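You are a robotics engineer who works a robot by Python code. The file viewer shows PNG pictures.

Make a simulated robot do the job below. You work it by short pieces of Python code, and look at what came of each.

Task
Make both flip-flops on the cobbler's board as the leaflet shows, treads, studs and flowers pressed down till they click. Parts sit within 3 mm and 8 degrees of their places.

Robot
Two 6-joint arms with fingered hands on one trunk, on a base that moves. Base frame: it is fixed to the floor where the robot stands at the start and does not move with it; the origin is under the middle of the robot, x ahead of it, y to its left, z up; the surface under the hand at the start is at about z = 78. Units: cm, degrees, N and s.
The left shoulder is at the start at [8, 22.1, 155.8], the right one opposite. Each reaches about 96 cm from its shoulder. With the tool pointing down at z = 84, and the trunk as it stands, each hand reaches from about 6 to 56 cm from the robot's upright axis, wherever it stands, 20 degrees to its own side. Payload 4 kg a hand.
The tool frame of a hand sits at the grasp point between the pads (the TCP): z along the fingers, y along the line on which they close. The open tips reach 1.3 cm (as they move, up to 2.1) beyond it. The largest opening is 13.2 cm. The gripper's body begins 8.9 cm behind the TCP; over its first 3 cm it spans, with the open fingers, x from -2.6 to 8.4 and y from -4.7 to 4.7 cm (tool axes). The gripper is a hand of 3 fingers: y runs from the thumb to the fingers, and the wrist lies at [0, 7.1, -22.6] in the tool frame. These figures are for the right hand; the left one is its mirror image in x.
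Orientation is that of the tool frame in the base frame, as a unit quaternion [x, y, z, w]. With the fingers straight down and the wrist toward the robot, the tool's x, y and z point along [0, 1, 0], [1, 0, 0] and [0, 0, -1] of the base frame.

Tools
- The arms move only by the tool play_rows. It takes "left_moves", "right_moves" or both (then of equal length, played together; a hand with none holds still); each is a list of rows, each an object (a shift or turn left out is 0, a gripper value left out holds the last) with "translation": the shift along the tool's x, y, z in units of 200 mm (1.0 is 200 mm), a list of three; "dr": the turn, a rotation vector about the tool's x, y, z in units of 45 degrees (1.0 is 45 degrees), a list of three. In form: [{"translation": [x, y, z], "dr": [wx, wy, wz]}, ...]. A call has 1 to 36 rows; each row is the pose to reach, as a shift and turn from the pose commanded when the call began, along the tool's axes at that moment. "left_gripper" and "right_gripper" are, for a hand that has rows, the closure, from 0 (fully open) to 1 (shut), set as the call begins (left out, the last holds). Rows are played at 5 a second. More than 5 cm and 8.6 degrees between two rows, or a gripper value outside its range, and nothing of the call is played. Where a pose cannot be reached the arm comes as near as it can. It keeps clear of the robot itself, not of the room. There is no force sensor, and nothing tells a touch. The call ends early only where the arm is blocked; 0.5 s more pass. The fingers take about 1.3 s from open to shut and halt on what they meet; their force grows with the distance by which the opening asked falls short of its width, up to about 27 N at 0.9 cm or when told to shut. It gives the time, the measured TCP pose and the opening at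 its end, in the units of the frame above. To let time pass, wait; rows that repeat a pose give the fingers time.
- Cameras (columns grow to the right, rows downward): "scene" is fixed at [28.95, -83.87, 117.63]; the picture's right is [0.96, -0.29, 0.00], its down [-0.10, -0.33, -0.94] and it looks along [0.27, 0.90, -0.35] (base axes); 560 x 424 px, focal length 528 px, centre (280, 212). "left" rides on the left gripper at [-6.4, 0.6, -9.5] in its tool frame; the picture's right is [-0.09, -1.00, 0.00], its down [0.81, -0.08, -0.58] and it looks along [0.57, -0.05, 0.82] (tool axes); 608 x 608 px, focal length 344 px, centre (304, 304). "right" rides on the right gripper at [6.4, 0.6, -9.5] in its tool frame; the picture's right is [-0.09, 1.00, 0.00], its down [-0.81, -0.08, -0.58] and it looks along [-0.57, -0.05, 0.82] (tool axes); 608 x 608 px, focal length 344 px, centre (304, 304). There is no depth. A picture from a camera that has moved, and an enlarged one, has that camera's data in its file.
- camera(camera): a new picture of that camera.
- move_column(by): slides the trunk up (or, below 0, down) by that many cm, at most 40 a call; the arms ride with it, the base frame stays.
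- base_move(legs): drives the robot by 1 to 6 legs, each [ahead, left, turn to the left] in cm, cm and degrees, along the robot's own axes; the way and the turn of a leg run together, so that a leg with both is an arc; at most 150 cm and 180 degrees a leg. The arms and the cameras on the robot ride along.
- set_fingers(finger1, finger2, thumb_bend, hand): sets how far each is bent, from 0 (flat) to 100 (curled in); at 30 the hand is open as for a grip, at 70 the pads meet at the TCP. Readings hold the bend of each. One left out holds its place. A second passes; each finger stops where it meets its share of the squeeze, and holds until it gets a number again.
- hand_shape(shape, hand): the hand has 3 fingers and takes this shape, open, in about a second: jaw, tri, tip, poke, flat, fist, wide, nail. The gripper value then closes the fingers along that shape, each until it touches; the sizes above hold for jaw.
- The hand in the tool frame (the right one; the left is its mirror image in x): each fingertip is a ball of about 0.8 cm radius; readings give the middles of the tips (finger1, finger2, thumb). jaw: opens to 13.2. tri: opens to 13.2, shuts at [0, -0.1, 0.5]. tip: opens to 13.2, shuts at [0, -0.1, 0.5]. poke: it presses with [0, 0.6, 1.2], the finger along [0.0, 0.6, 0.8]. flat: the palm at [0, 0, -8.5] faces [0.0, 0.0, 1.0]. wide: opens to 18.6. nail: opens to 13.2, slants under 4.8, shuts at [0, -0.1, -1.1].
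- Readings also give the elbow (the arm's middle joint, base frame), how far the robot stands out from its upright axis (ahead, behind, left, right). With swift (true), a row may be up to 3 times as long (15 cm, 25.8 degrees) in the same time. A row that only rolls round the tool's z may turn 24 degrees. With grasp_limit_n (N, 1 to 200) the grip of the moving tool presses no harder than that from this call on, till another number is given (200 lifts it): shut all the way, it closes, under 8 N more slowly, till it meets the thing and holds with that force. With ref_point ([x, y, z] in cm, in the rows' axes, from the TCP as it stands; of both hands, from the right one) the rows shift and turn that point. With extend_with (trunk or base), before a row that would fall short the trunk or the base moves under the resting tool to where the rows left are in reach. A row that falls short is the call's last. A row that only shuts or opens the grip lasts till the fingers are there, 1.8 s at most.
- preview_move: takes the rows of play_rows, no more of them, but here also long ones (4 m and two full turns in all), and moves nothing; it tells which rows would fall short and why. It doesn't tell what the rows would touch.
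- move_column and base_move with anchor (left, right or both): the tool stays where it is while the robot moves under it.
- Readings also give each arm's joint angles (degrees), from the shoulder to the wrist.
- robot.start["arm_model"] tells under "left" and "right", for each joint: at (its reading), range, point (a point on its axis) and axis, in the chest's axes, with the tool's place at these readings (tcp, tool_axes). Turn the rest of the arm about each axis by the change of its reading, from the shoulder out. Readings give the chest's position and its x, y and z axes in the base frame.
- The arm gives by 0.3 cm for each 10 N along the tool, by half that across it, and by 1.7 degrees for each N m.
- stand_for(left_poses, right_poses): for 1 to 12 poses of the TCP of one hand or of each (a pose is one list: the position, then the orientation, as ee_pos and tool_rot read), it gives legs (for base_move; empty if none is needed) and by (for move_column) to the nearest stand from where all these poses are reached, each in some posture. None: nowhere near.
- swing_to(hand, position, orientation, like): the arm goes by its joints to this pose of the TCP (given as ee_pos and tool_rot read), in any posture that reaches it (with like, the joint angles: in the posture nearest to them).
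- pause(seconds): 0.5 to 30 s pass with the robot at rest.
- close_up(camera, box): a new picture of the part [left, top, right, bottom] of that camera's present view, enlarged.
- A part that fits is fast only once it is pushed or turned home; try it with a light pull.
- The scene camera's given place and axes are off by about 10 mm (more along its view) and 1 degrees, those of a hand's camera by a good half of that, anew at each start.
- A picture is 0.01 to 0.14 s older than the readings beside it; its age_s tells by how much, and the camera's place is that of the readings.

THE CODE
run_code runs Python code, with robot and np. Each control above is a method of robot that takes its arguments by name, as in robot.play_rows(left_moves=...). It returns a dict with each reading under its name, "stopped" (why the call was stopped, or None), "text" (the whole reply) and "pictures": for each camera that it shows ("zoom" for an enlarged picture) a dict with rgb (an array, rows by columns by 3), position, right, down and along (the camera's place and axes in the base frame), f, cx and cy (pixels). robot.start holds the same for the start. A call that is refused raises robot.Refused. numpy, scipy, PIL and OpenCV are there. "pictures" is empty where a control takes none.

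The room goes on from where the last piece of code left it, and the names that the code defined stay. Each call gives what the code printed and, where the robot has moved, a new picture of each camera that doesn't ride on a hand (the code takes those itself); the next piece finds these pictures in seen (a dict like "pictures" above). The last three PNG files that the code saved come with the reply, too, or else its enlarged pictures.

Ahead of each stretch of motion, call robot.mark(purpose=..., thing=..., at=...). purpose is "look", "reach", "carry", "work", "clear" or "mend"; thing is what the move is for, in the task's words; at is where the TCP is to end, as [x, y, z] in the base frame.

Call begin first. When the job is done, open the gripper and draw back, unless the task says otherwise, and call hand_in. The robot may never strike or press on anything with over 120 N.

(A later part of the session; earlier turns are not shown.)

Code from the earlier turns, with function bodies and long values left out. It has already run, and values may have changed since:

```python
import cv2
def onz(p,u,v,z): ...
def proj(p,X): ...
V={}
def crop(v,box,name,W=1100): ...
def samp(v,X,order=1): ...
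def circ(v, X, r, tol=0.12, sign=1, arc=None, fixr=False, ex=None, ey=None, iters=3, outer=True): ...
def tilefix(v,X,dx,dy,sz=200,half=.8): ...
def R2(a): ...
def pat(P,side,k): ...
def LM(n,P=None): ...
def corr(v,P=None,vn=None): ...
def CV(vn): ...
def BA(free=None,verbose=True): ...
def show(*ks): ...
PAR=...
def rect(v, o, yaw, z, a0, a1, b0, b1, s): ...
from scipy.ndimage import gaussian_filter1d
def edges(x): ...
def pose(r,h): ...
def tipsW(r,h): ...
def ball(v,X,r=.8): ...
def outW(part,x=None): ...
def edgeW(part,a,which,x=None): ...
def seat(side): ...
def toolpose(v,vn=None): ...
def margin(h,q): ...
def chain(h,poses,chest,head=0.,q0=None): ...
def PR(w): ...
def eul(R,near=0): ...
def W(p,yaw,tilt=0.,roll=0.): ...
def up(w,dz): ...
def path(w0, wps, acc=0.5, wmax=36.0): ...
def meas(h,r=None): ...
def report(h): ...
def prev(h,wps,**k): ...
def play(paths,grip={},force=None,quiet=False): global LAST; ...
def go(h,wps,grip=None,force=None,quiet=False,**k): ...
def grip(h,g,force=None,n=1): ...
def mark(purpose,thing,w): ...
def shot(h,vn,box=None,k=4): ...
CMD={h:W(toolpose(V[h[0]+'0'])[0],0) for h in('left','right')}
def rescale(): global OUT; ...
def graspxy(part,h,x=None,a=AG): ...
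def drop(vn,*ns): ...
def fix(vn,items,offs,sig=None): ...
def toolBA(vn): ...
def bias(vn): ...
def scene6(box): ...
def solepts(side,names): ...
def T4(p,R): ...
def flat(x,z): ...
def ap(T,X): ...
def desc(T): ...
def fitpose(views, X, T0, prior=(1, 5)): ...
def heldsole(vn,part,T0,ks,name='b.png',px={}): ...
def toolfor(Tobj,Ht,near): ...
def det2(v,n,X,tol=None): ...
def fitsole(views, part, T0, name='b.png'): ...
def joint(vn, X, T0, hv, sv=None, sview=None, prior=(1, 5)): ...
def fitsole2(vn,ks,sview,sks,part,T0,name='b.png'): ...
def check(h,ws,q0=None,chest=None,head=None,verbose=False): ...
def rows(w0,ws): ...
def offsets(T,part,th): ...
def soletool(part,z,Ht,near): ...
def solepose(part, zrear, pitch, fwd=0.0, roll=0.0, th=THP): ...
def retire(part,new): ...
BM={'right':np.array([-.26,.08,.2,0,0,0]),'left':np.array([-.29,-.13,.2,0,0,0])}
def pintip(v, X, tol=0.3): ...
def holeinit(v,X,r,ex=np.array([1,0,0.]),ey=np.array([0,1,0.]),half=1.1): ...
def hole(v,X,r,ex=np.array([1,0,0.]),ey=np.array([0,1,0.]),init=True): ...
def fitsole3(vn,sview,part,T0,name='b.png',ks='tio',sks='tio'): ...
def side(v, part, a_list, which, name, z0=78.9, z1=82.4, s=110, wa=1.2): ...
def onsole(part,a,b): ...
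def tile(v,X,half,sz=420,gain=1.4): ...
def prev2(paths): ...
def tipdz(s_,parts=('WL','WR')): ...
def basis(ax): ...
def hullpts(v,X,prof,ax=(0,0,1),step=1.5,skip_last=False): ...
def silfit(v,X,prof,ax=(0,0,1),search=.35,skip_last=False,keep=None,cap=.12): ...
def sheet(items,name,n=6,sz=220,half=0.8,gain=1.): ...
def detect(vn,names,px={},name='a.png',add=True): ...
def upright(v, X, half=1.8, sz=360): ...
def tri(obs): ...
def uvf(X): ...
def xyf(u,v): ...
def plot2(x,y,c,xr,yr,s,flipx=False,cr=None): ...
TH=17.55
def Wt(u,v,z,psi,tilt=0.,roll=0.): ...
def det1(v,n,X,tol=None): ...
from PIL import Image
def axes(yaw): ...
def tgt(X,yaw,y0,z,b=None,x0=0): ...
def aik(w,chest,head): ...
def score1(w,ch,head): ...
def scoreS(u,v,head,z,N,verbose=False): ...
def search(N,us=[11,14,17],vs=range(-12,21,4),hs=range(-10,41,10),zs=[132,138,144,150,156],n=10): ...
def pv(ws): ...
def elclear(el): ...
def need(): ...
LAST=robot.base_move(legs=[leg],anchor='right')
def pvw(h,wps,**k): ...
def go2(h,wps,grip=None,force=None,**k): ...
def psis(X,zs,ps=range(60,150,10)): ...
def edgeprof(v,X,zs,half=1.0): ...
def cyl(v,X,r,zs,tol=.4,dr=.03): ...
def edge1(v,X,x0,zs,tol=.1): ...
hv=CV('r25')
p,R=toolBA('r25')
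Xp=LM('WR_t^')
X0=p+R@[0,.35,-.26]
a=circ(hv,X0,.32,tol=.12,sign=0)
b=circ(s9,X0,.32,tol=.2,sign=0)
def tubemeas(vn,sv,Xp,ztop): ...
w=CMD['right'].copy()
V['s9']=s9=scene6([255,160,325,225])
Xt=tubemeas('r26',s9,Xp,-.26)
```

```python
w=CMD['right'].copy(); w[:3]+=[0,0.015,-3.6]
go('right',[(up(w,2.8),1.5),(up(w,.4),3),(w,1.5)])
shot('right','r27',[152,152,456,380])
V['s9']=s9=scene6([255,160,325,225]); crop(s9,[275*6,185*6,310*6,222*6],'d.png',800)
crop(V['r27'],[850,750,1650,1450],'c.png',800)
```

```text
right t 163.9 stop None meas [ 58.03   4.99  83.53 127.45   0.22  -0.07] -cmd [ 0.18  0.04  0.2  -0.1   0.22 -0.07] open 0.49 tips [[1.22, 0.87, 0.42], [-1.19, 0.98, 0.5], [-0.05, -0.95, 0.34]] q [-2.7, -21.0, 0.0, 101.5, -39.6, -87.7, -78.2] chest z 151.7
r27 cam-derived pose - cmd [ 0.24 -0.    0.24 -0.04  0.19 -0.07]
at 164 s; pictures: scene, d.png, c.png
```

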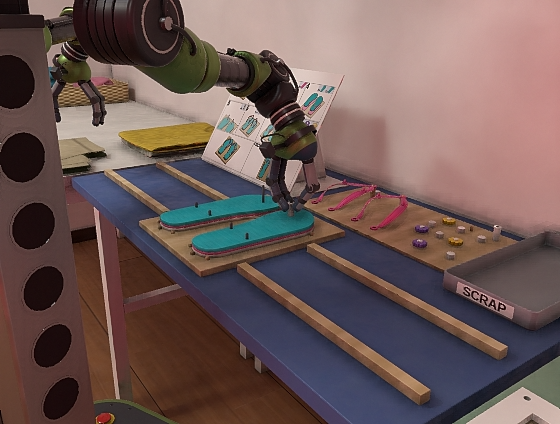

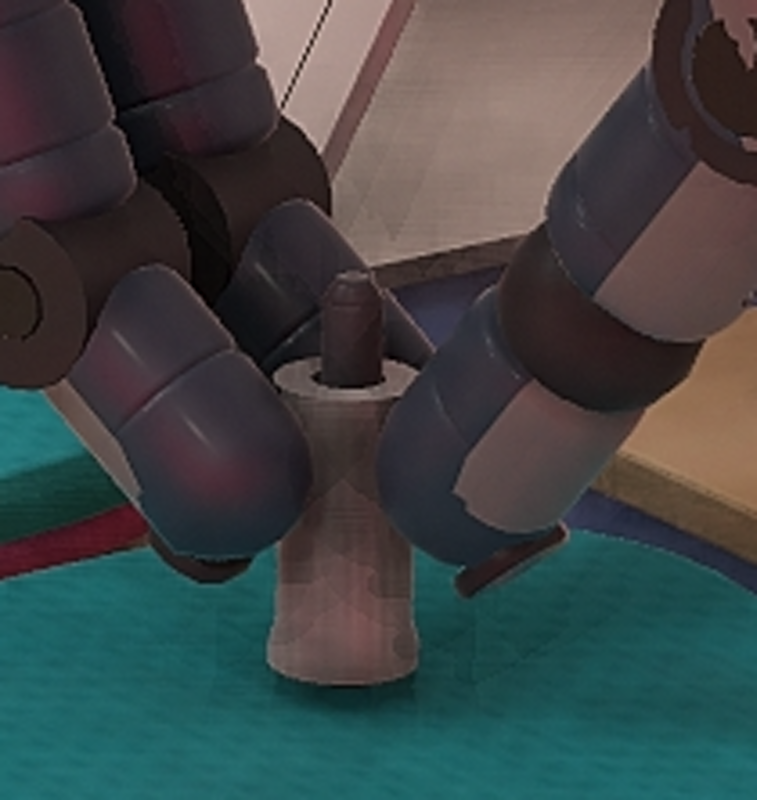

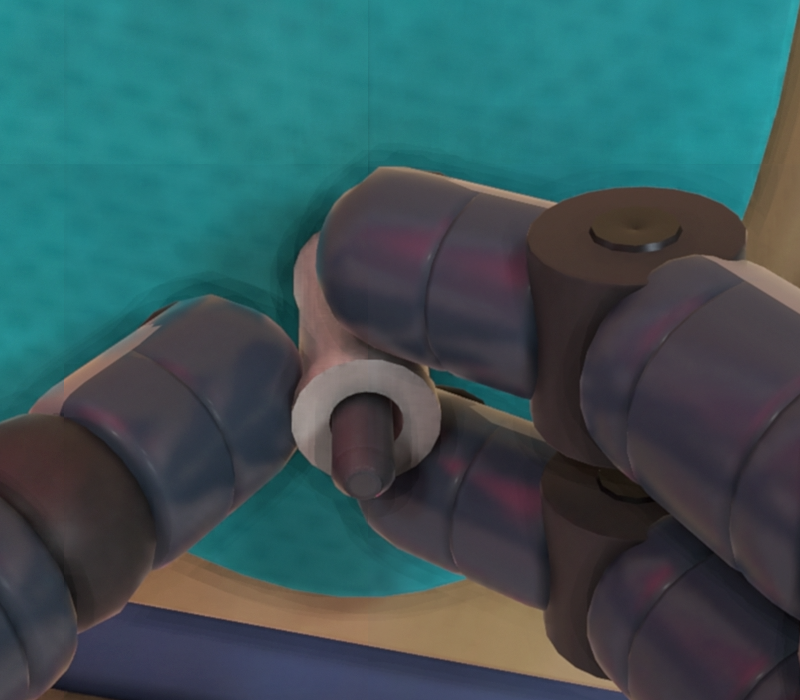

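```python
s=scene6([420,215,560,335]); crop(s,[420*6,215*6,560*6,335*6],'d.png',1120)
v=CV('r21')
for z in (80,81,82): print(z,[np.round(uvf(onz(v,2*a,2*b,z)),1) for a,b in [(62,50),(25,450)]])
psis(LM('tu1'),[81,85],range(100,160,10))
```

```text
80 [array([ 82. , -44.6,  80. ]), array([ 90.6, -44.6,  80. ])]
81 [array([ 81.7, -44. ,  81. ]), array([ 89.8, -44.1,  81. ])]
82 [array([ 81.5, -43.5,  82. ]), array([ 89. , -43.5,  82. ])]
[(100, -2, 'st'), (110, 4, 'st'), (120, 8, 'st'), (130, 11, 'st'), (140, 13, 'st'), (150, 14, 'st')]
at 164 s; pictures: d.png
```

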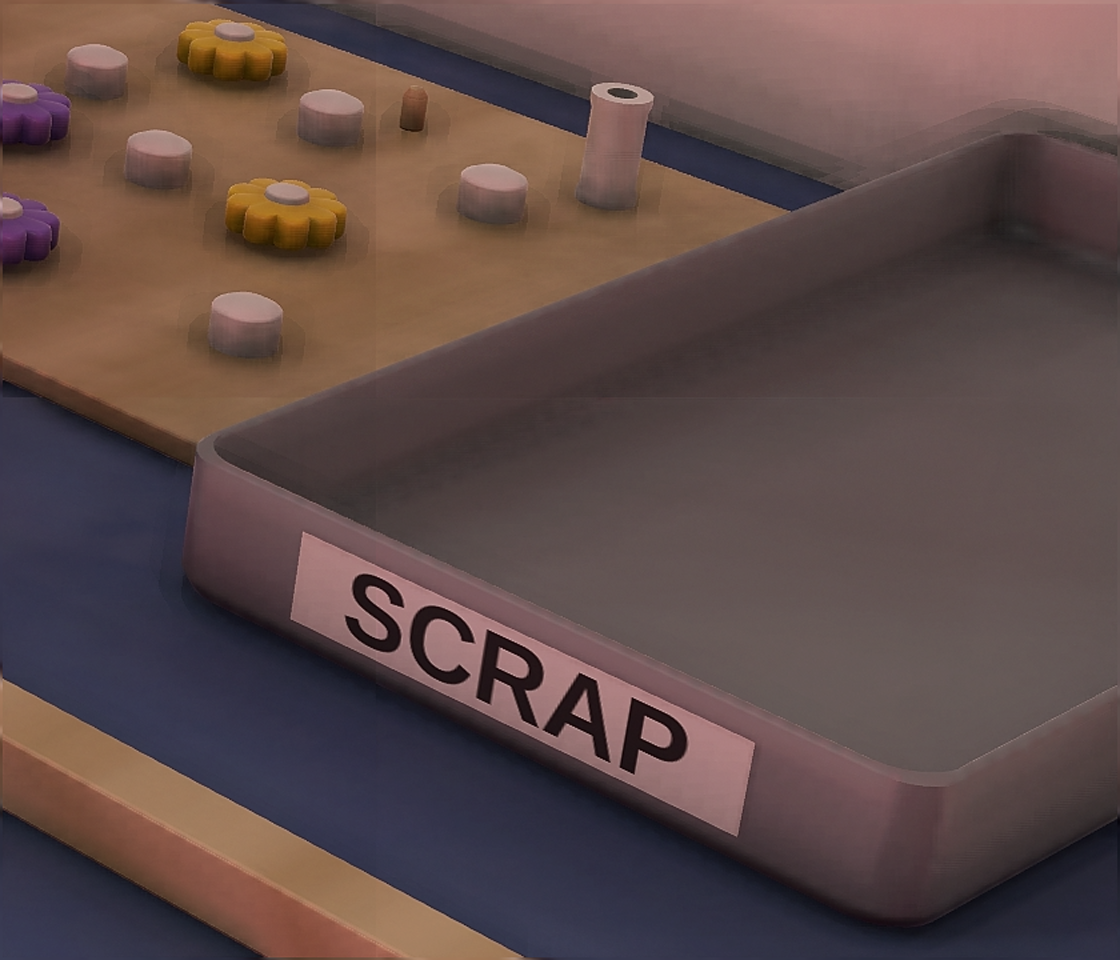

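```python
BM['right']=np.array([.19,0,.14,0,0,0.])
w0=CMD['right'].copy()
mark('clear','toe post',up(w0,4))
go('right',[(up(w0,-.2),0.7),(up(w0,3.3),5)],grip=0.77)
w=tgt(LM('tu1'),TH+127,0.35,81.25); mark('reach','toe post',w)
w0=CMD['right'].copy(); wm=0.15*w0+0.85*w; wm[2]=86.5
go2('right',[(wm,20),(up(w,3.2),10),(up(w,1),5),(w,3)])
shot('right','r28',[152,0,456,380]); crop(V['r28'],[850,750,1650,1450],'c.png',800)
detect('r28',['tu1','st3','fy1']);
V['s9']=s9=scene6([255,160,325,225]); crop(s9,[275*6,185*6,310*6,222*6],'d.png',600)
```

```text
right t 166.7 stop None meas [ 57.88   4.98  86.72 127.45   0.22  -0.07] -cmd [ 0.03  0.03  0.09 -0.1   0.22 -0.07] open 3.25 tips [[1.25, 2.23, 0.49], [-1.19, 2.25, 0.49], [0.0, -2.48, 0.32]] q [-2.9, -22.3, 0.0, 107.9, -39.5, -91.8, -81.4] chest z 151.7
18 rows; every row is in reach ; margin 11 el at 1
right t 170.7 stop None meas [ 92.31 -11.03  81.11 144.51   0.05  -0.15] -cmd [ 0.13 -0.03  0.   -0.04  0.05 -0.15] open 3.25 tips [[1.25, 2.23, 0.49], [-1.19, 2.25, 0.49], [0.0, -2.48, 0.32]] q [43.8, 23.0, 0.0, 47.5, -33.4, -40.8, -125.9] chest z 151.72
r28 cam-derived pose - cmd [ 0.24 -0.11 -0.02  0.02 -0.11 -0.03]
tu1 [-0.07 -0.03 -0.05] q 0.007; st3 [-0.07 -0.05 -0.06] q 0.414; fy1 [-0.08 -0.02 -0.05] q 0.495;
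at 171 s; pictures: scene, c.png, a.png, d.png
```

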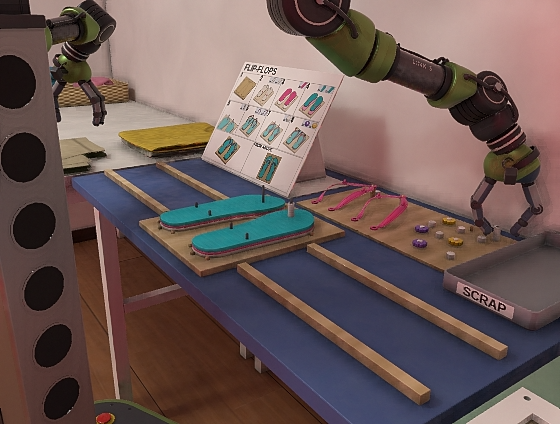

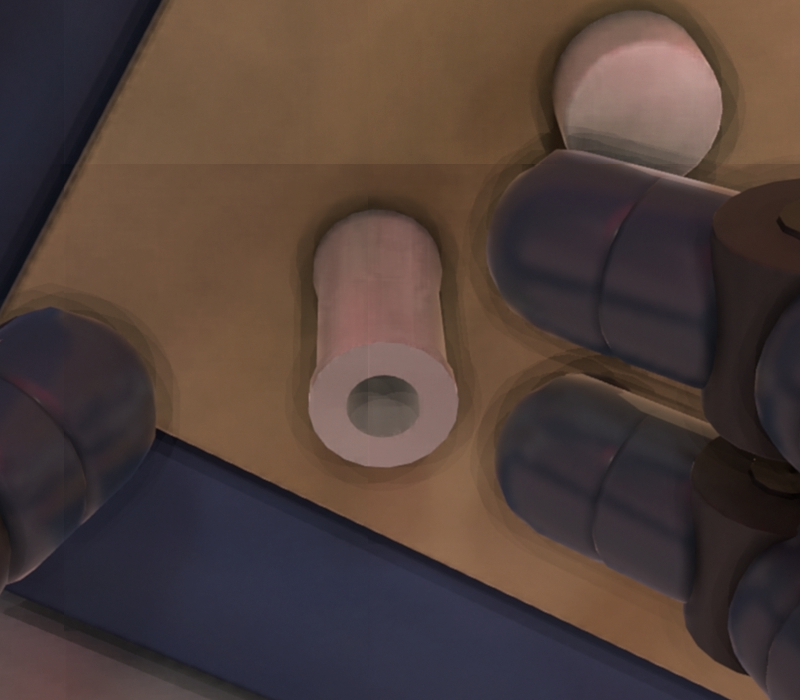

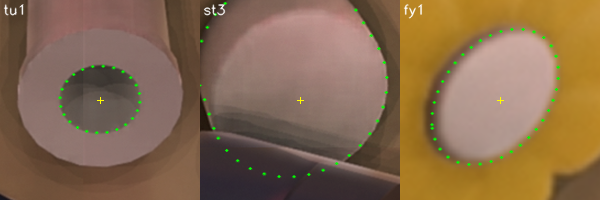

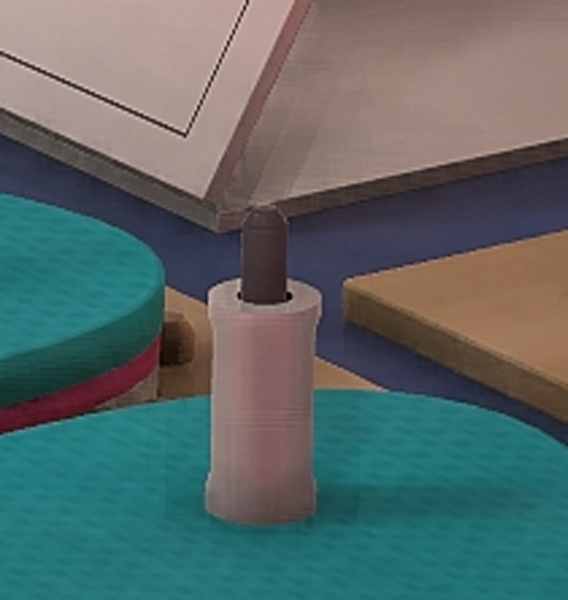

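```python
BA(free=['e_r28']); print(bias('r28'))
p,R=toolBA('r28'); print(p, R.T@(LM('tu1')-p))
Xp=LM('WR_t^'); print(circ(s9,Xp-[0,0,1.05],.66,tol=.15,sign=0,fixr=True)['X'])
```

```text
cost 48.3 n 523
[ 0.311 -0.069  0.02   0.102 -0.239 -0.044]
[ 92.489 -11.069  81.13 ] [ 0.012  0.489 -0.071]
[57.927  5.201 83.532]
at 171 s; pictures: none, as the robot has not moved
```

```python
w=CMD['right'].copy(); ex,ey=axes(w[3]); w[:3]+=0.09*ey
go('right',[(w,0.4)],grip=0.98,force=5)
print(LAST['right_opening'],LAST['right_fingertips'])
shot('right','r29',[152,152,456,380]); crop(V['r29'],[850,750,1650,1450],'c.png',800)
```

```text
right t 174.0 stop None meas [ 92.13 -11.05  81.17 144.51   0.05  -0.15] -cmd [ 0.03 -0.1   0.06 -0.04  0.05 -0.15] open 0.39 tips [[1.17, 1.14, 0.53], [-1.14, 0.84, 0.61], [-0.05, -0.88, 0.26]] q [43.6, 22.5, 0.0, 48.6, -33.2, -41.3, -126.2] chest z 151.72
0.39 [[1.17, 1.14, 0.53], [-1.14, 0.84, 0.61], [-0.05, -0.88, 0.26]]
r29 cam-derived pose - cmd [ 0.06 -0.01  0.2   0.06 -0.04 -0.18]
at 174 s; pictures: scene, c.png
```

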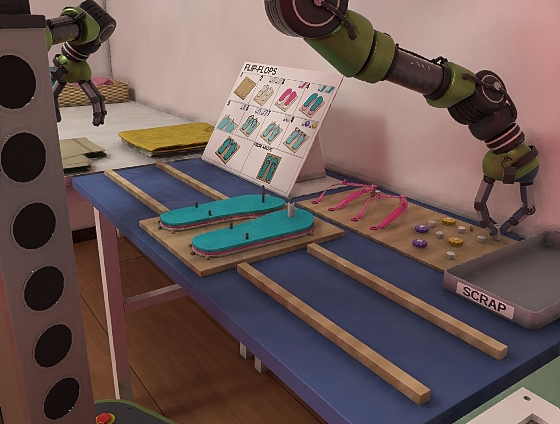

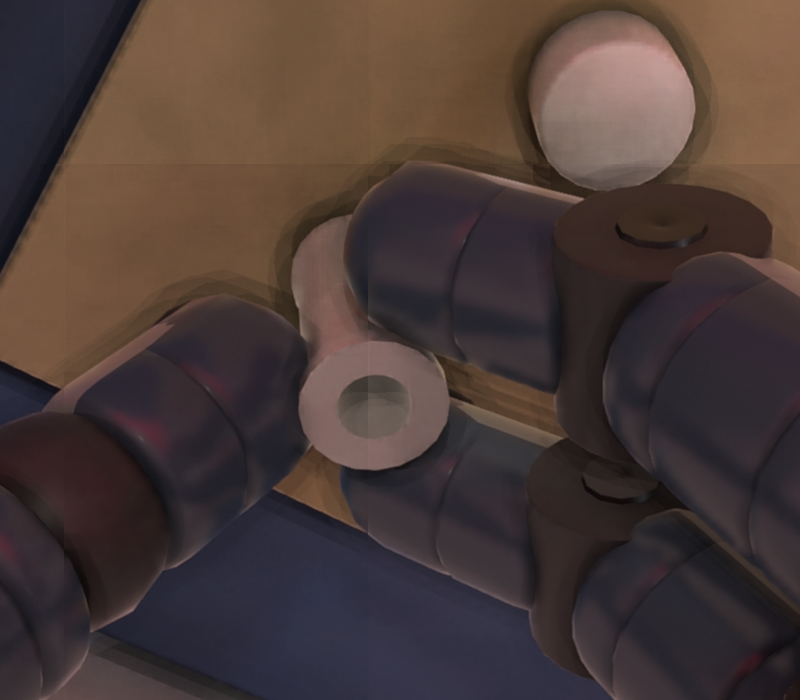

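```python
w0=CMD['right'].copy(); Xp=LM('WL_t^')
wh=tgt(Xp,TH+127,0.3,87.5)
mark('carry','toe post',up(wh,-4.2))
wm=wh.copy(); wm[:2]=0.85*wh[:2]+0.15*w0[:2]; wm[2]+=1.2
wa=w0.copy(); wa[:2]=0.9*w0[:2]+0.1*wh[:2]; wa[2]+=6
go2('right',[(up(w0,2.5),5),(wa,12),(wm,20),(up(wh,0.6),8),(wh,3)])
shot('right','r30')
Image.fromarray(V['r30']['rgb']).resize((1216,1216),Image.LANCZOS).save('b.png')
crop(V['r30'],[850,750,1650,1450],'c.png',800)
V['s9']=s9=scene6([235,150,305,215]); crop(s9,[245*6,160*6,285*6,208*6],'d.png',800)
```

```text
21 rows; every row is in reach ; margin 13 st at 0
right t 178.9 stop None meas [ 55.09  14.14  87.49 144.51   0.1   -0.05] -cmd [ 0.02 -0.08  0.13 -0.04  0.1  -0.05] open 0.3 tips [[1.17, 1.14, 0.53], [-1.22, 0.99, 0.48], [-0.04, -1.03, 0.41]] q [-21.2, -16.6, 0.0, 105.2, -39.5, -94.7, -82.0] chest z 151.75
r30 cam-derived pose - cmd [ 0.11 -0.04  0.26  0.01 -0.01  0.03]
at 179 s; pictures: scene, b.png, c.png, d.png
```

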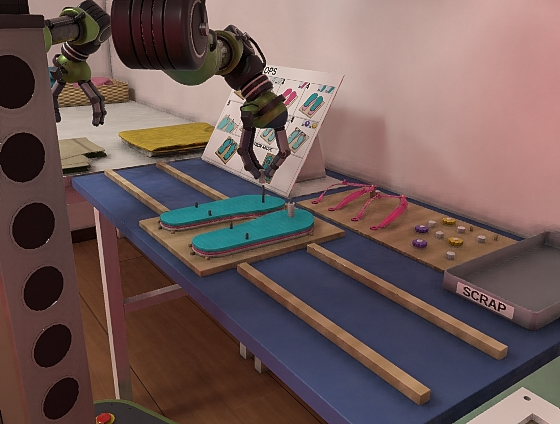

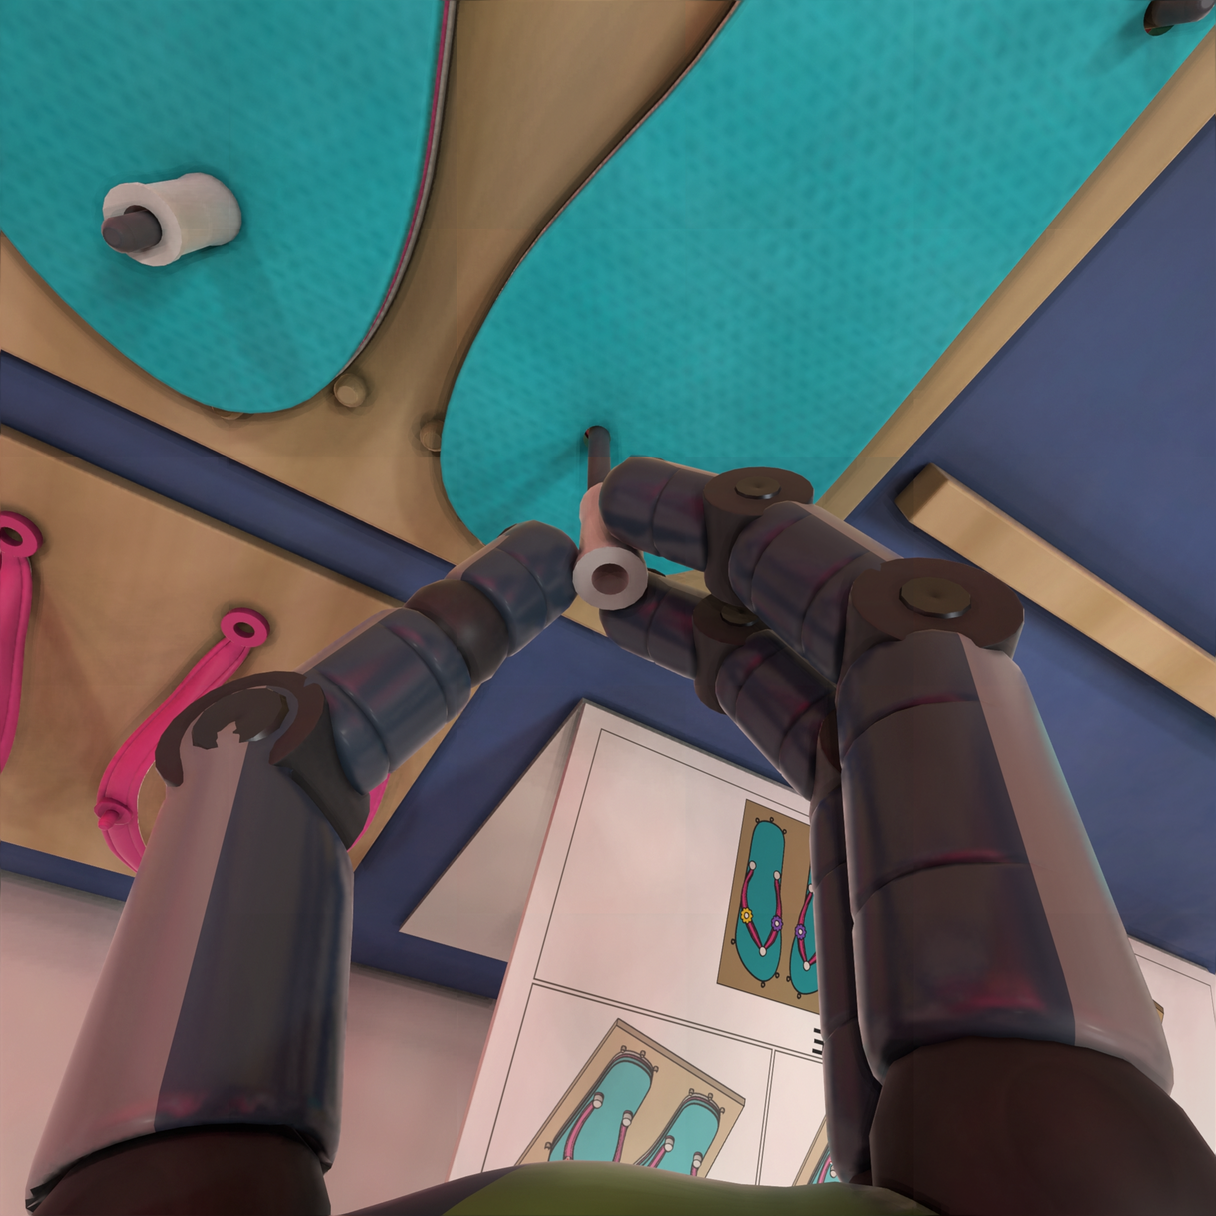

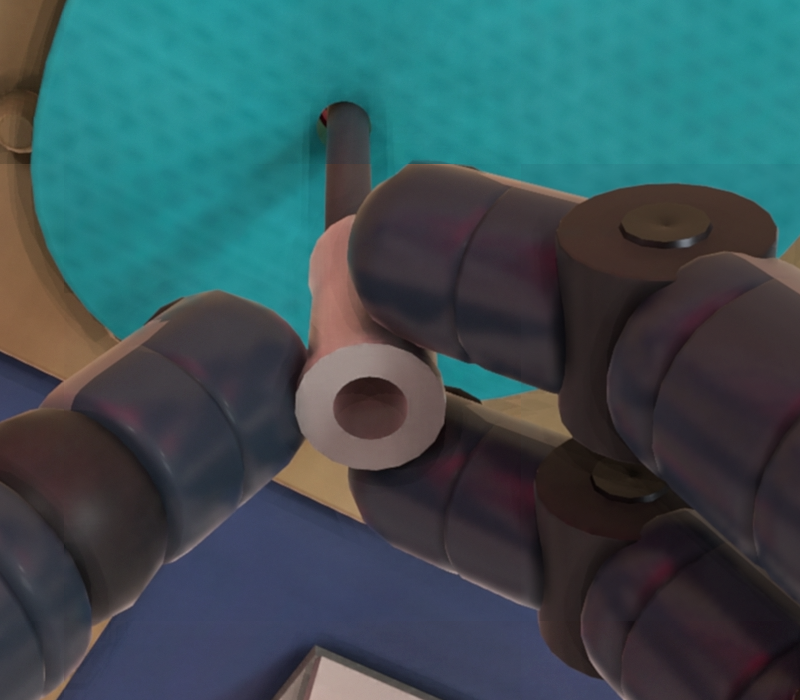

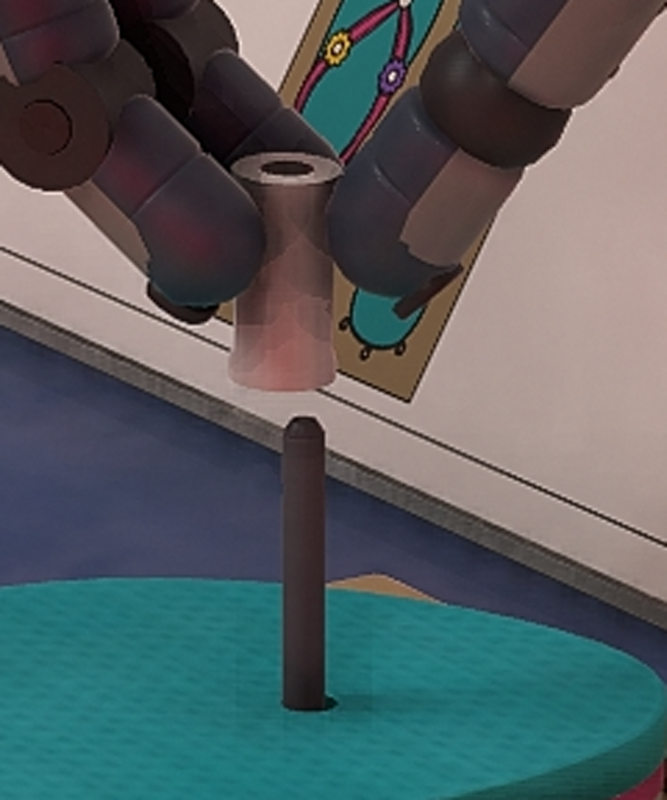

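```python
detect('r30',['WR_t^','ringBr','ringAl']); BA(free=['e_r30']); print(bias('r30'))
Xt=tubemeas('r30',s9,Xp,-.1)
```

```text
WR_t^ [ 0.1  -0.07  0.  ] q 0.624; ringBr [ 0.07 -0.06  0.  ] q 0.006; ringAl [ 0.09 -0.07  0.  ] q 0.006; 
cost 48.7 n 529
[ 0.029  0.021  0.234 -0.017 -0.107  0.052]
pin lateral: hand -0.033 scene 0.002 top-pin [-0.234  0.044  3.122] bottom vs top: scene -0.010 (r 0.67) hand -0.070 exh [ 0.75 -0.66  0.  ] exs [ 0.96 -0.27  0.  ]
bottom-pin: hand lateral -0.242 scene lateral -0.249
at 179 s; pictures: a.png
```

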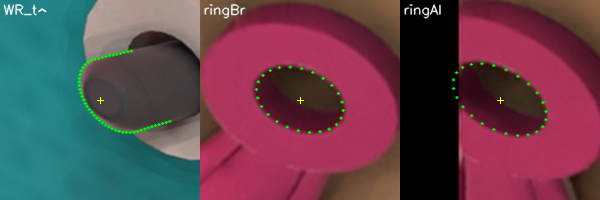

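```python
drop('r30','ringAl')
w=CMD['right'].copy(); w[:3]+=[.16,-.05,-.35]
go('right',[(w,1.5)])
shot('right','r31')
V['s9']=s9=scene6([235,150,305,215]); crop(s9,[245*6,160*6,285*6,208*6],'d.png',600)
detect('r31',['WR_t^','ringBr']); BA(free=['e_r31']); print(bias('r31'))
Xt=tubemeas('r31',s9,Xp,-.1)
```

```text
right t 180.1 stop None meas [ 55.43  14.15  87.03 144.51   0.1   -0.05] -cmd [ 0.2  -0.02  0.02 -0.04  0.1  -0.05] open 0.27 tips [[1.17, 1.14, 0.53], [-1.22, 0.99, 0.48], [-0.04, -1.03, 0.41]] q [-20.5, -16.5, 0.0, 104.4, -39.6, -93.8, -82.1] chest z 151.75
r31 cam-derived pose - cmd [ 0.25  0.03  0.08 -0.1  -0.06 -0.04]
WR_t^ [-0.01  0.16  0.09] q 0.620; ringBr [-0.01  0.08  0.  ] q 0.007; 
cost 49.7 n 531
[ 0.157 -0.072  0.17  -0.072 -0.07  -0.021]
pin lateral: hand -0.038 scene 0.002 top-pin [ 0.062 -0.09   2.693] bottom vs top: scene -0.035 (r 0.64) hand -0.050 exh [ 0.78 -0.62  0.  ] exs [ 0.96 -0.27  0.  ]
bottom-pin: hand lateral 0.092 scene lateral 0.047
at 180 s; pictures: scene, d.png, a.png
```

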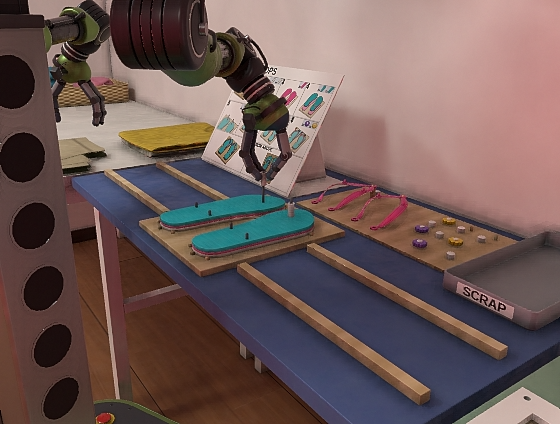

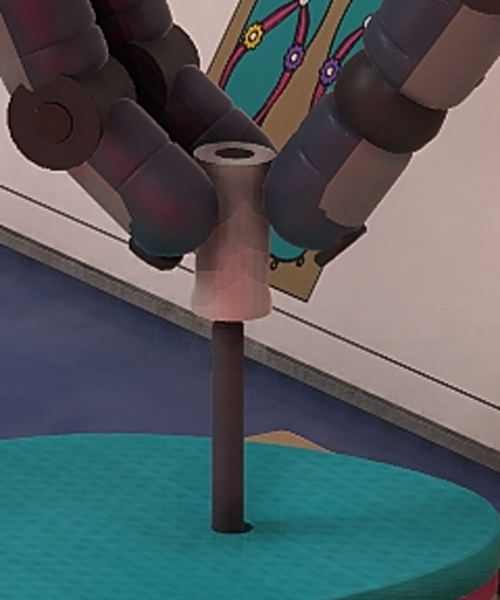

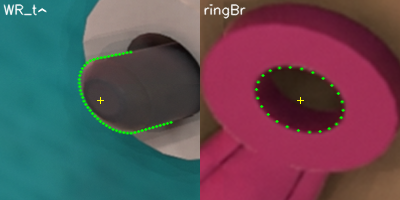

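```python
w=CMD['right'].copy(); w[:3]+=[-.04,0.04,-3.68]
go('right',[(up(w,2.8),1.5),(up(w,.4),3),(w,1.5)])
V['s9']=s9=scene6([235,150,305,215]); crop(s9,[245*6,170*6,285*6,210*6],'d.png',700)
```

```text
right t 182.5 stop None meas [ 55.3   14.02  83.36 144.51   0.1   -0.05] -cmd [ 0.11 -0.19  0.03 -0.04  0.1  -0.05] open 0.27 tips [[1.17, 1.14, 0.53], [-1.22, 0.99, 0.48], [-0.04, -1.03, 0.41]] q [-20.7, -15.5, 0.0, 97.3, -39.4, -89.3, -78.1] chest z 151.75
at 182 s; pictures: scene, d.png
```

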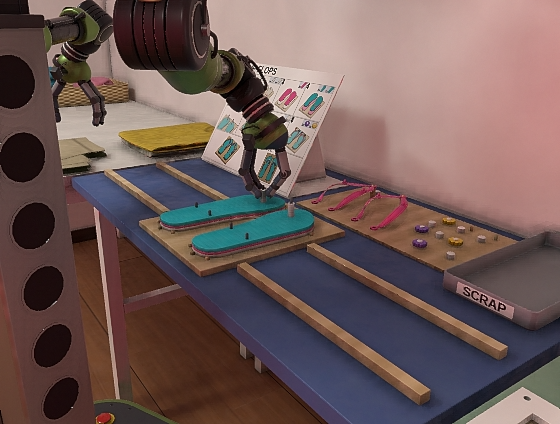

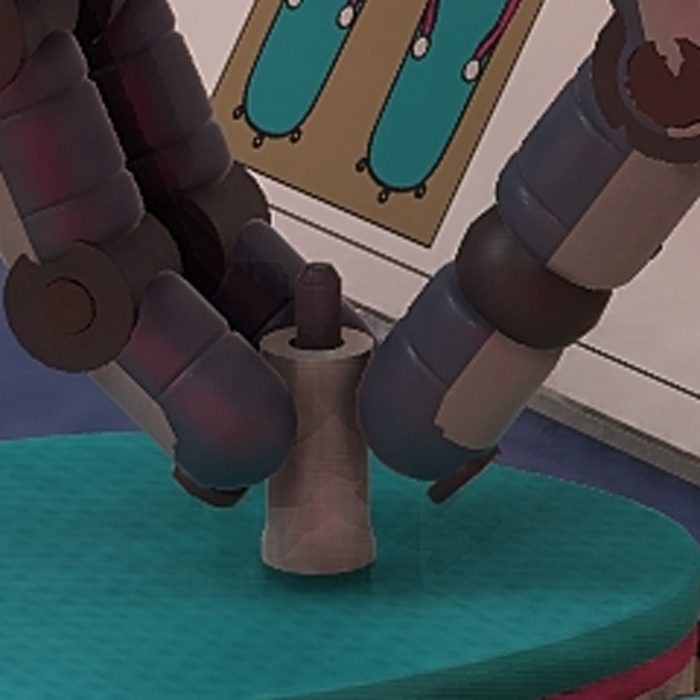

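```python
crop(V['r25'],[600,1250,1700,2050],'b.png',1200)
crop(V['r24'],[400,900,1700,1850],'c.png',1200)
V['s10']=s10=scene6([300,170,420,240]); crop(s10,[305*6,172*6,415*6,238*6],'d.png',1400)
C=np.r_[np.array(xyf(77,-13))[:2],81]
for vn in V:
    if vn[0]!='s':
        v=V[vn]; d=C-v['position']
        if d@v['along']>0:
            uv=proj(v,C)
            if 0<uv[0]<v['rgb'].shape[1] and 0<uv[1]<v['rgb'].shape[0]: print(vn,np.round(uvf(v['position']),0),np.round(uv),'e_'+vn in PAR,end=' | ')
```

```text
r1 [ 40. -27.  97.] [1974. 2039.] True | r2 [ 39. -28.  90.] [2127. 2386.] True | r3 [ 39. -28.  90.] [2142. 2417.] False | r4 [ 41. -14.  91.] [1423. 2315.] True | r5 [ 41. -14.  90.] [1422. 2404.] True | l3 [41. -1. 91.] [ 469. 2294.] True | l4 [41. -2. 90.] [ 461. 2373.] True | r9 [ 41. -14.  96.] [1403. 2087.] True | r10 [ 41. -14.  93.] [1406. 2248.] True | r11 [ 41. -14.  95.] [1392. 2114.] False | r12 [ 41. -14.  96.] [1390. 2111.] True | r13 [ 42. -14.  96.] [1417. 2364.] True | r18 [41. -1. 95.] [ 829. 2143.] True | r19 [41. -1. 94.] [ 823. 2207.] False | l8 [41. -1. 96.] [ 573. 2069.] True | l9 [41. -1. 94.] [ 545. 2154.] True | l10 [41. -1. 91.] [ 481. 2315.] False | l11 [42. -2. 91.] [ 483. 2296.] True | r20 [ 42. -14.  91.] [1434. 2304.] True | l14 [ 41. -15.  96.] [1163. 2101.] True | l15 [ 41. -15.  94.] [1156. 2172.] True | r24 [ 58. -20.  98.] [1043. 1580.] False | r25 [ 51. -14.  97.] [ 958. 1798.] True | r26 [ 51. -14.  96.] [ 950. 1840.] True | r27 [ 51. -14.  93.] [ 921. 2012.] False | r30 [51. -6. 97.] [ 116. 1550.] True | r31 [52. -7. 97.] [ 103. 1567.] True |
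at 182 s; pictures: b.png, c.png, d.png
```

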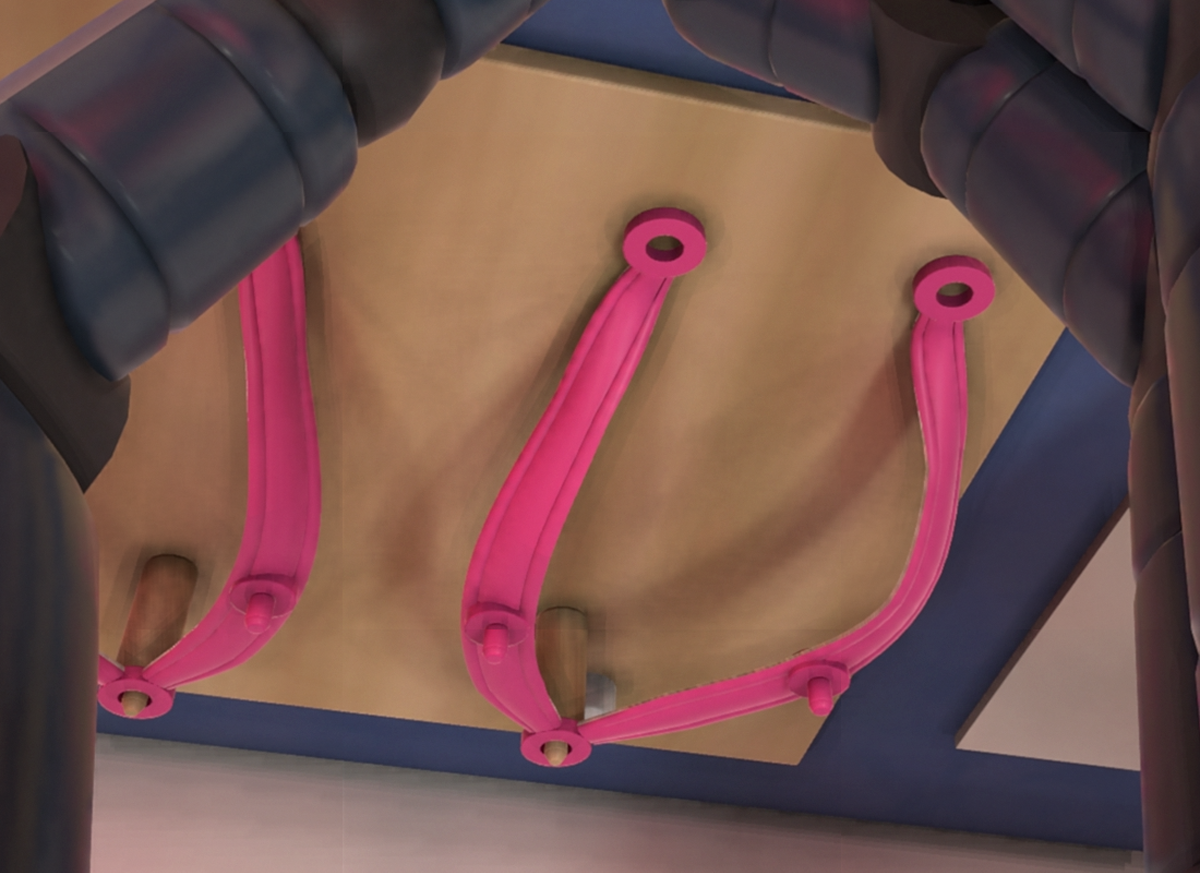

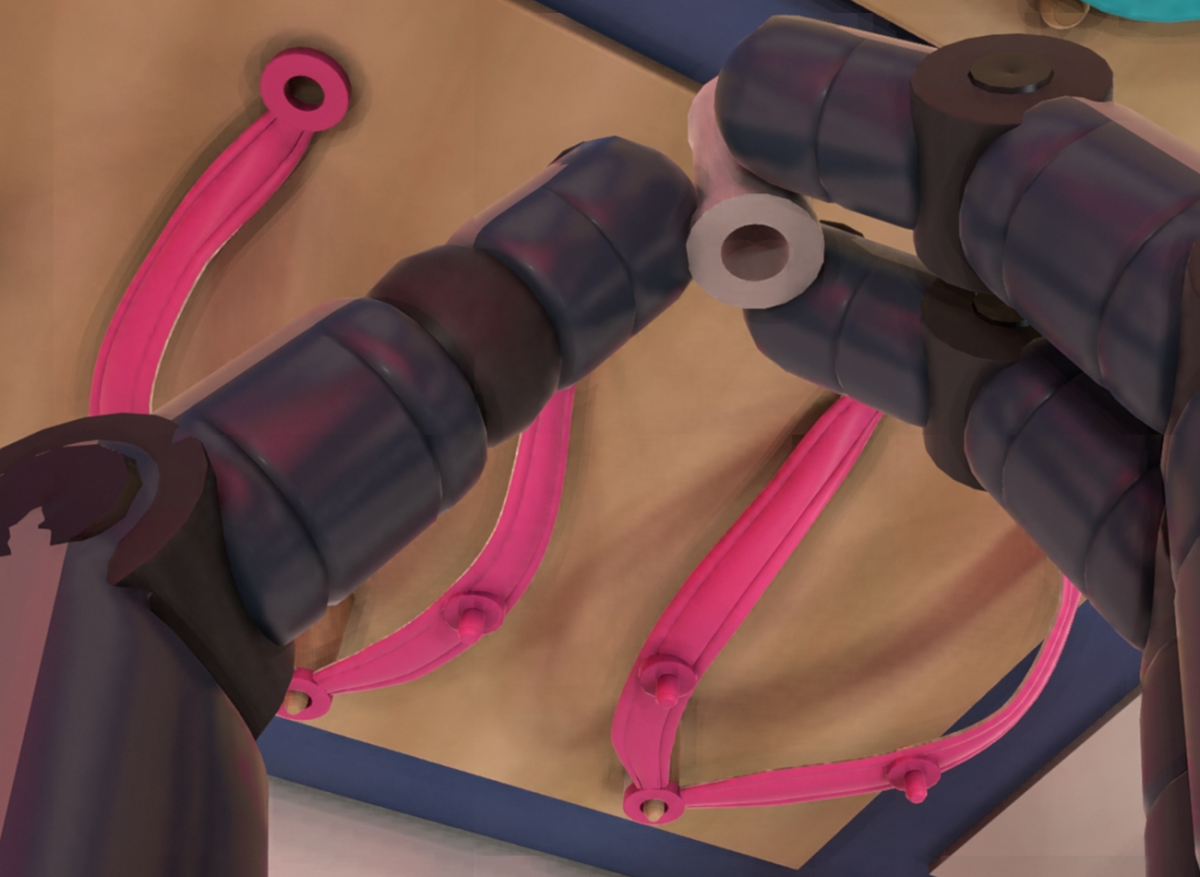

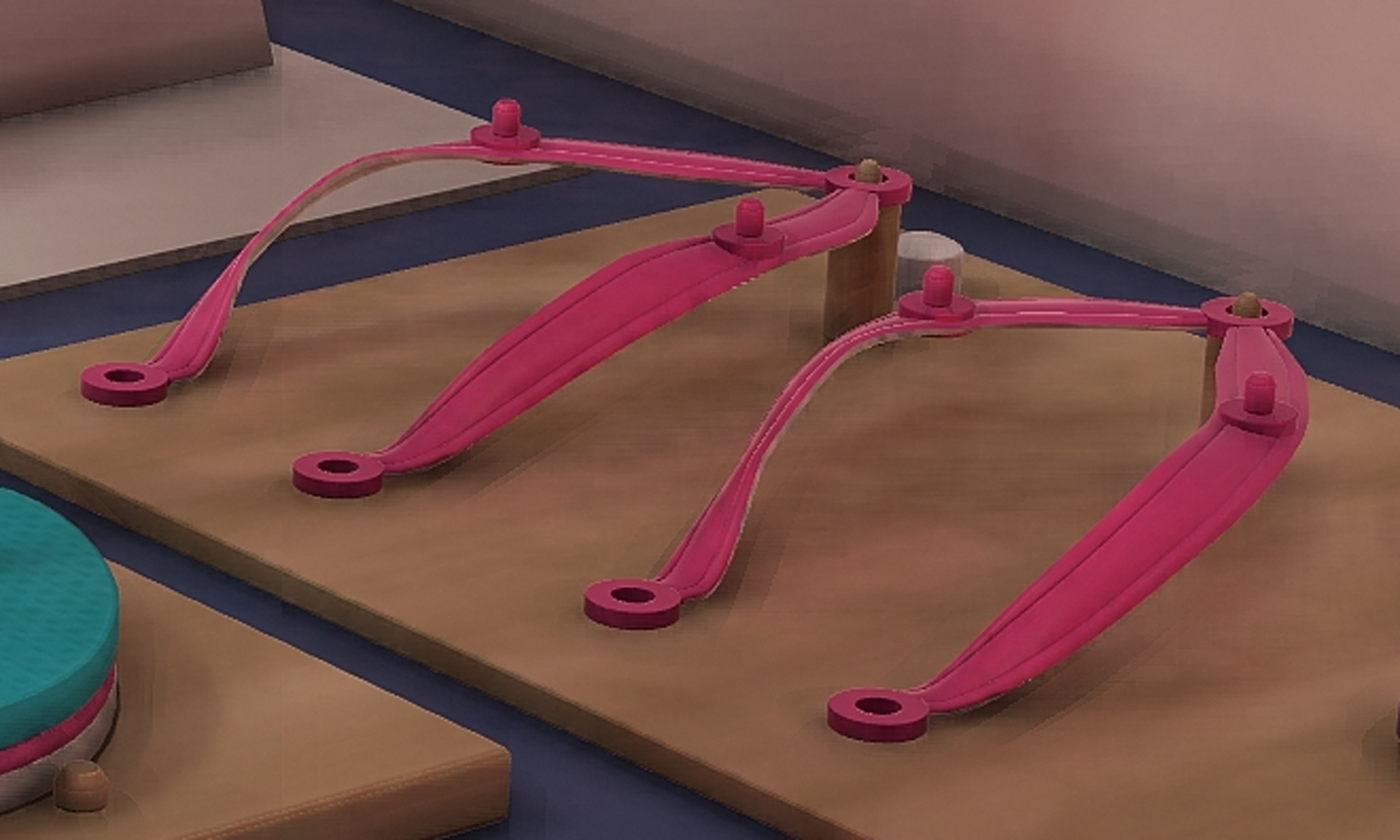

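```python
detect('r24',['WR_t^','ringAr','fp2','st5','fy2']); BA(free=['e_r24']); print(bias('r24'))
def cp(o,s,p): return np.array(o)+(np.array(p)+.5)/s-.5
S_=lambda p:(s10,cp((1830,1032),2.1212,p)); A_=lambda p:(CV('r25'),cp((600,1250),1.0909,p)); B_=lambda p:(CV('r24'),cp((400,900),.92308,p))
ST={}
for n,o in dict(toeA=[S_((1249,310)),A_((135,701)),B_((298,698))],toeB=[S_((868,179)),A_((556,750)),B_((653,806))],pAi=[S_((938,269)),A_((257,622)),B_((469,632))],pBi=[S_((750,201)),A_((494,652)),B_((667,697))],pBo=[S_((506,102)),A_((822,704)),B_((917,792))]).items():
    X,e=tri(o); ST[n]=X; print(n,X,uvf(X),e)
for n in ['ringAr','ringAl','ringBr','ringBl']: print(n,LM(n),uvf(LM(n)))
for p_ in ['WR','WL']: print([np.round(uvf(LM(p_+'_'+k+'^')),2) for k in 'tio'])
```

```text
WR_t^ [0.07 0.03 0.05] q 0.764; ringAr [0.07 0.02 0.  ] q 0.007; fp2 [0.06 0.04 0.05] q 0.501; st5 [0.04 0.04 0.04] q 0.427; fy2 [0.1  0.06 0.08] q 0.535; 
cost 60.5 n 541
r24 rms 1.99 [('fy2', [0.06, -0.68])]
[ 6.664 -2.317  1.482  0.168 -0.236 -0.298]
toeA [83.649  8.461 81.498] [ 82.307 -17.157  81.498] [0.09, 0.004, 0.013]
toeB [81.037 16.804 81.481] [82.332 -8.413 81.481] [0.04, 0.017, 0.011]
pAi [78.229  8.983 82.451] [ 77.296 -15.024  82.451] [0.122, 0.031, 0.022]
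pBi [76.875 13.155 82.461] [ 77.263 -10.638  82.461] [0.114, 0.023, 0.011]
pBo [75.272 19.53  82.444] [77.658 -4.076 82.444] [0.136, 0.035, 0.011]
ringAr [73.     0.164 78.906] [ 69.652 -21.856  78.906]
ringAl [71.432  5.44  78.906] [ 69.747 -16.353  78.906]
ringBr [69.28  12.223 78.905] [69.741 -9.236 78.905]
ringBl [67.515 17.437 78.905] [69.63  -3.732 78.905]
[array([ 56.79, -12.49,  84.58]), array([ 44.17, -11.7 ,  81.98]), array([ 44.09, -17.22,  81.98])]
[array([56.79, -2.87, 84.59]), array([44.17, -3.64, 81.99]), array([44.1 ,  1.88, 81.99])]
at 182 s; pictures: a.png
```

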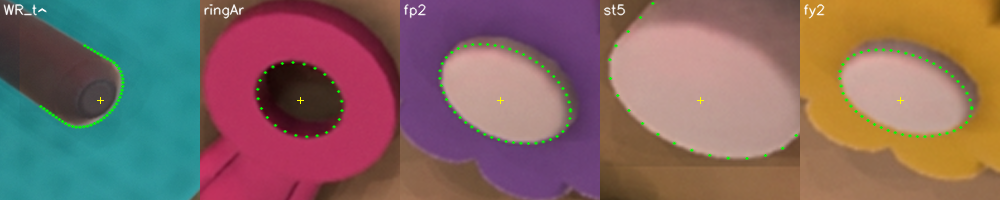

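```python
def masks(v):
    I=cv2.GaussianBlur(v['rgb'],(0,0),1).astype(float)+1; r,g,b=I[...,0],I[...,1],I[...,2]
    pink=(r/g>1.75)&(b/g>1.15)&(r>70)
    wood=(r/g>1.15)&(r/g<1.7)&(b/g<0.86)&(r>80)
    return pink,wood
VS={n:CV(n) for n in ['r24','r25','r26','r30','r21']}; VS['s10']=s10
MS={n:masks(v) for n,v in VS.items()}
def projN(v,X):
    d=X-v['position']; z=d@v['along']; return np.stack([v['cx']+v['f']*(d@v['right'])/z,v['cy']+v['f']*(d@v['down'])/z],-1)
print(projN(VS['r25'],ST['toeA']),proj(VS['r25'],ST['toeA']))
eu=np.array([np.cos(np.radians(TH)),np.sin(np.radians(TH)),0]); ev=np.array([-eu[1],eu[0],0])
TOE={'A':np.array([82.36,-17.14]),'B':np.array([82.35,-8.43])}
def carve(a,bs,zs):
    # b positive = inner side
    B,Z=np.meshgrid(bs,zs); ok=np.ones(B.shape,bool); cnt=np.zeros(B.shape)
    for k,sg in (('A',1),('B',-1)):
        X=(TOE[k][0]+a)*eu+(TOE[k][1]+sg*B)[...,None]*ev+Z[...,None]*np.array([0,0,1.])
        for n,v in VS.items():
            uv=np.round(projN(v,X)).astype(int); H,W_=MS[n][0].shape
            ins=(uv[...,0]>=0)&(uv[...,0]<W_)&(uv[...,1]>=0)&(uv[...,1]<H); x=np.clip(uv[...,0],0,W_-1); y=np.clip(uv[...,1],0,H-1)
            pk=MS[n][0][y,x]&ins; wd=MS[n][1][y,x]&ins
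            if n=='s10': wd=~pk
            cnt+=pk*1.-wd*3.
    return cnt
bs=np.arange(-6.5,4,.02); zs=np.arange(82.6,79,-.02); ims=[]
for a in [-3,-4,-5,-6,-7,-8,-9]:
    c=carve(a,bs,zs); im=np.clip(c*28,0,255).astype(np.uint8); im=cv2.cvtColor(im,cv2.COLOR_GRAY2RGB)
    for b in range(-6,4): im[:,int((b+6.5)/.02),2]=160
    for z in (80,81,82): im[int((82.6-z)/.02),:,2]=160
    cv2.putText(im,str(a),(250,20),0,.6,(255,255,0),1); ims.append(im)
ims.append(ims[0]*0)
Image.fromarray(np.hstack([np.vstack(ims[:4]),np.vstack(ims[4:])])).save('a.png')
```

```text
[ 723.875 1892.458] [ 723.875 1892.458]
at 182 s; pictures: a.png
```

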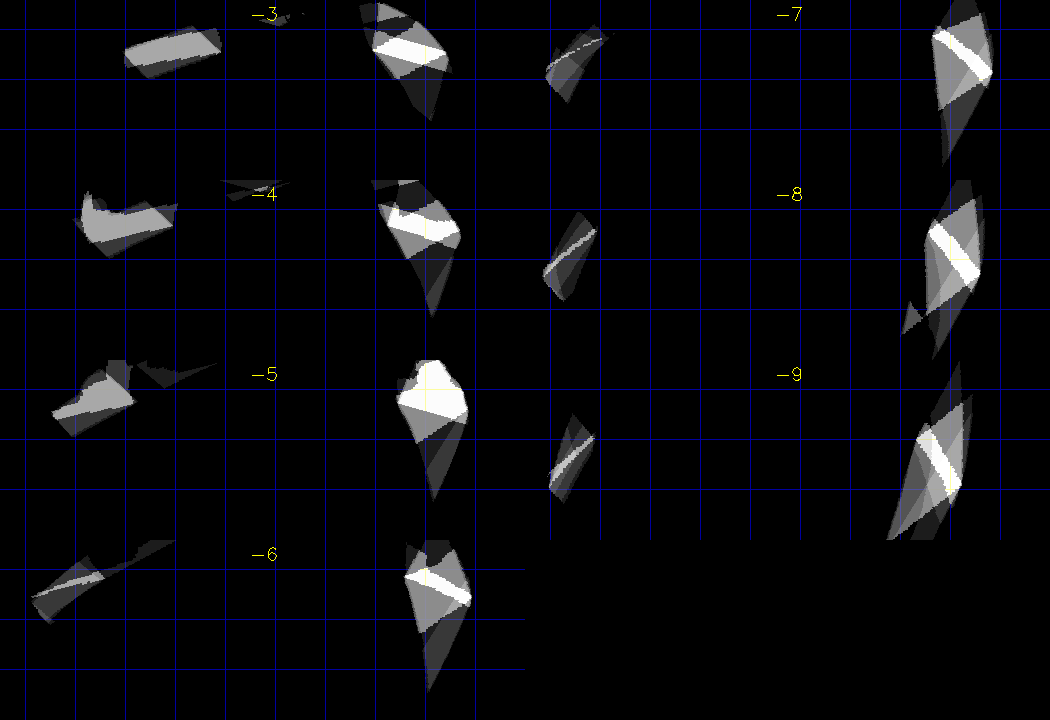

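```python
print(PR(np.array([0,0,0,90,10,0.]))[1].round(2)); print(PR(np.array([0,0,0,90,0,10.]))[1].round(2))
ch=np.array(LAST['chest position']); hd=LAST['robot x, y, heading'][2]
for ax in (4,5):
  for t in (-17,-8,0,8,17):
    o=[]
    for u,v,zs in [(76,-18.7,(81.5,86)),(76,-6.9,(81.5,86)),(50.5,-14.05,(83.8,86)),(50.5,-1.3,(83.8,86))]:
        ws=[Wt(u,v,z,90) for z in zs]
        for w in ws: w[ax]=t
        s_=min((score1(w,ch,hd) for w in ws),key=lambda t:t[0]); o.append((round(s_[0]),s_[1]))
    print(ax,t,o)
```

```text
[[-0.98  0.   -0.17]
 [ 0.    1.    0.  ]
 [ 0.17  0.   -0.98]]
[[-1.    0.   -0.  ]
 [ 0.    0.98 -0.17]
 [ 0.   -0.17 -0.98]]
4 -17 [(36, 'q6'), (25, 'q6'), (18, 'q6'), (1, 'q6')]
4 -8 [(29, 'q6'), (20, 'q6'), (13, 'el'), (-1, 'q6')]
4 0 [(24, 'q6'), (16, 'q6'), (10, 'el'), (-3, 'q6')]
4 8 [(20, 'q6'), (13, 'q6'), (8, 'q6'), (-5, 'q6')]
4 17 [(10, 'st'), (-4, 'st'), (3, 'q6'), (-8, 'q6')]
5 -17 [(28, 'q6'), (23, 'q6'), (-8, 'el'), (13, 'q6')]
5 -8 [(26, 'q6'), (19, 'q6'), (2, 'el'), (4, 'q6')]
5 0 [(24, 'q6'), (16, 'q6'), (10, 'el'), (-3, 'q6')]
5 8 [(22, 'q6'), (13, 'q6'), (4, 'q6'), (-9, 'q6')]
5 17 [(18, 'q6'), (5, 'st'), (-3, 'q6'), (-15, 'q6')]
at 182 s; pictures: none, as the robot has not moved
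```

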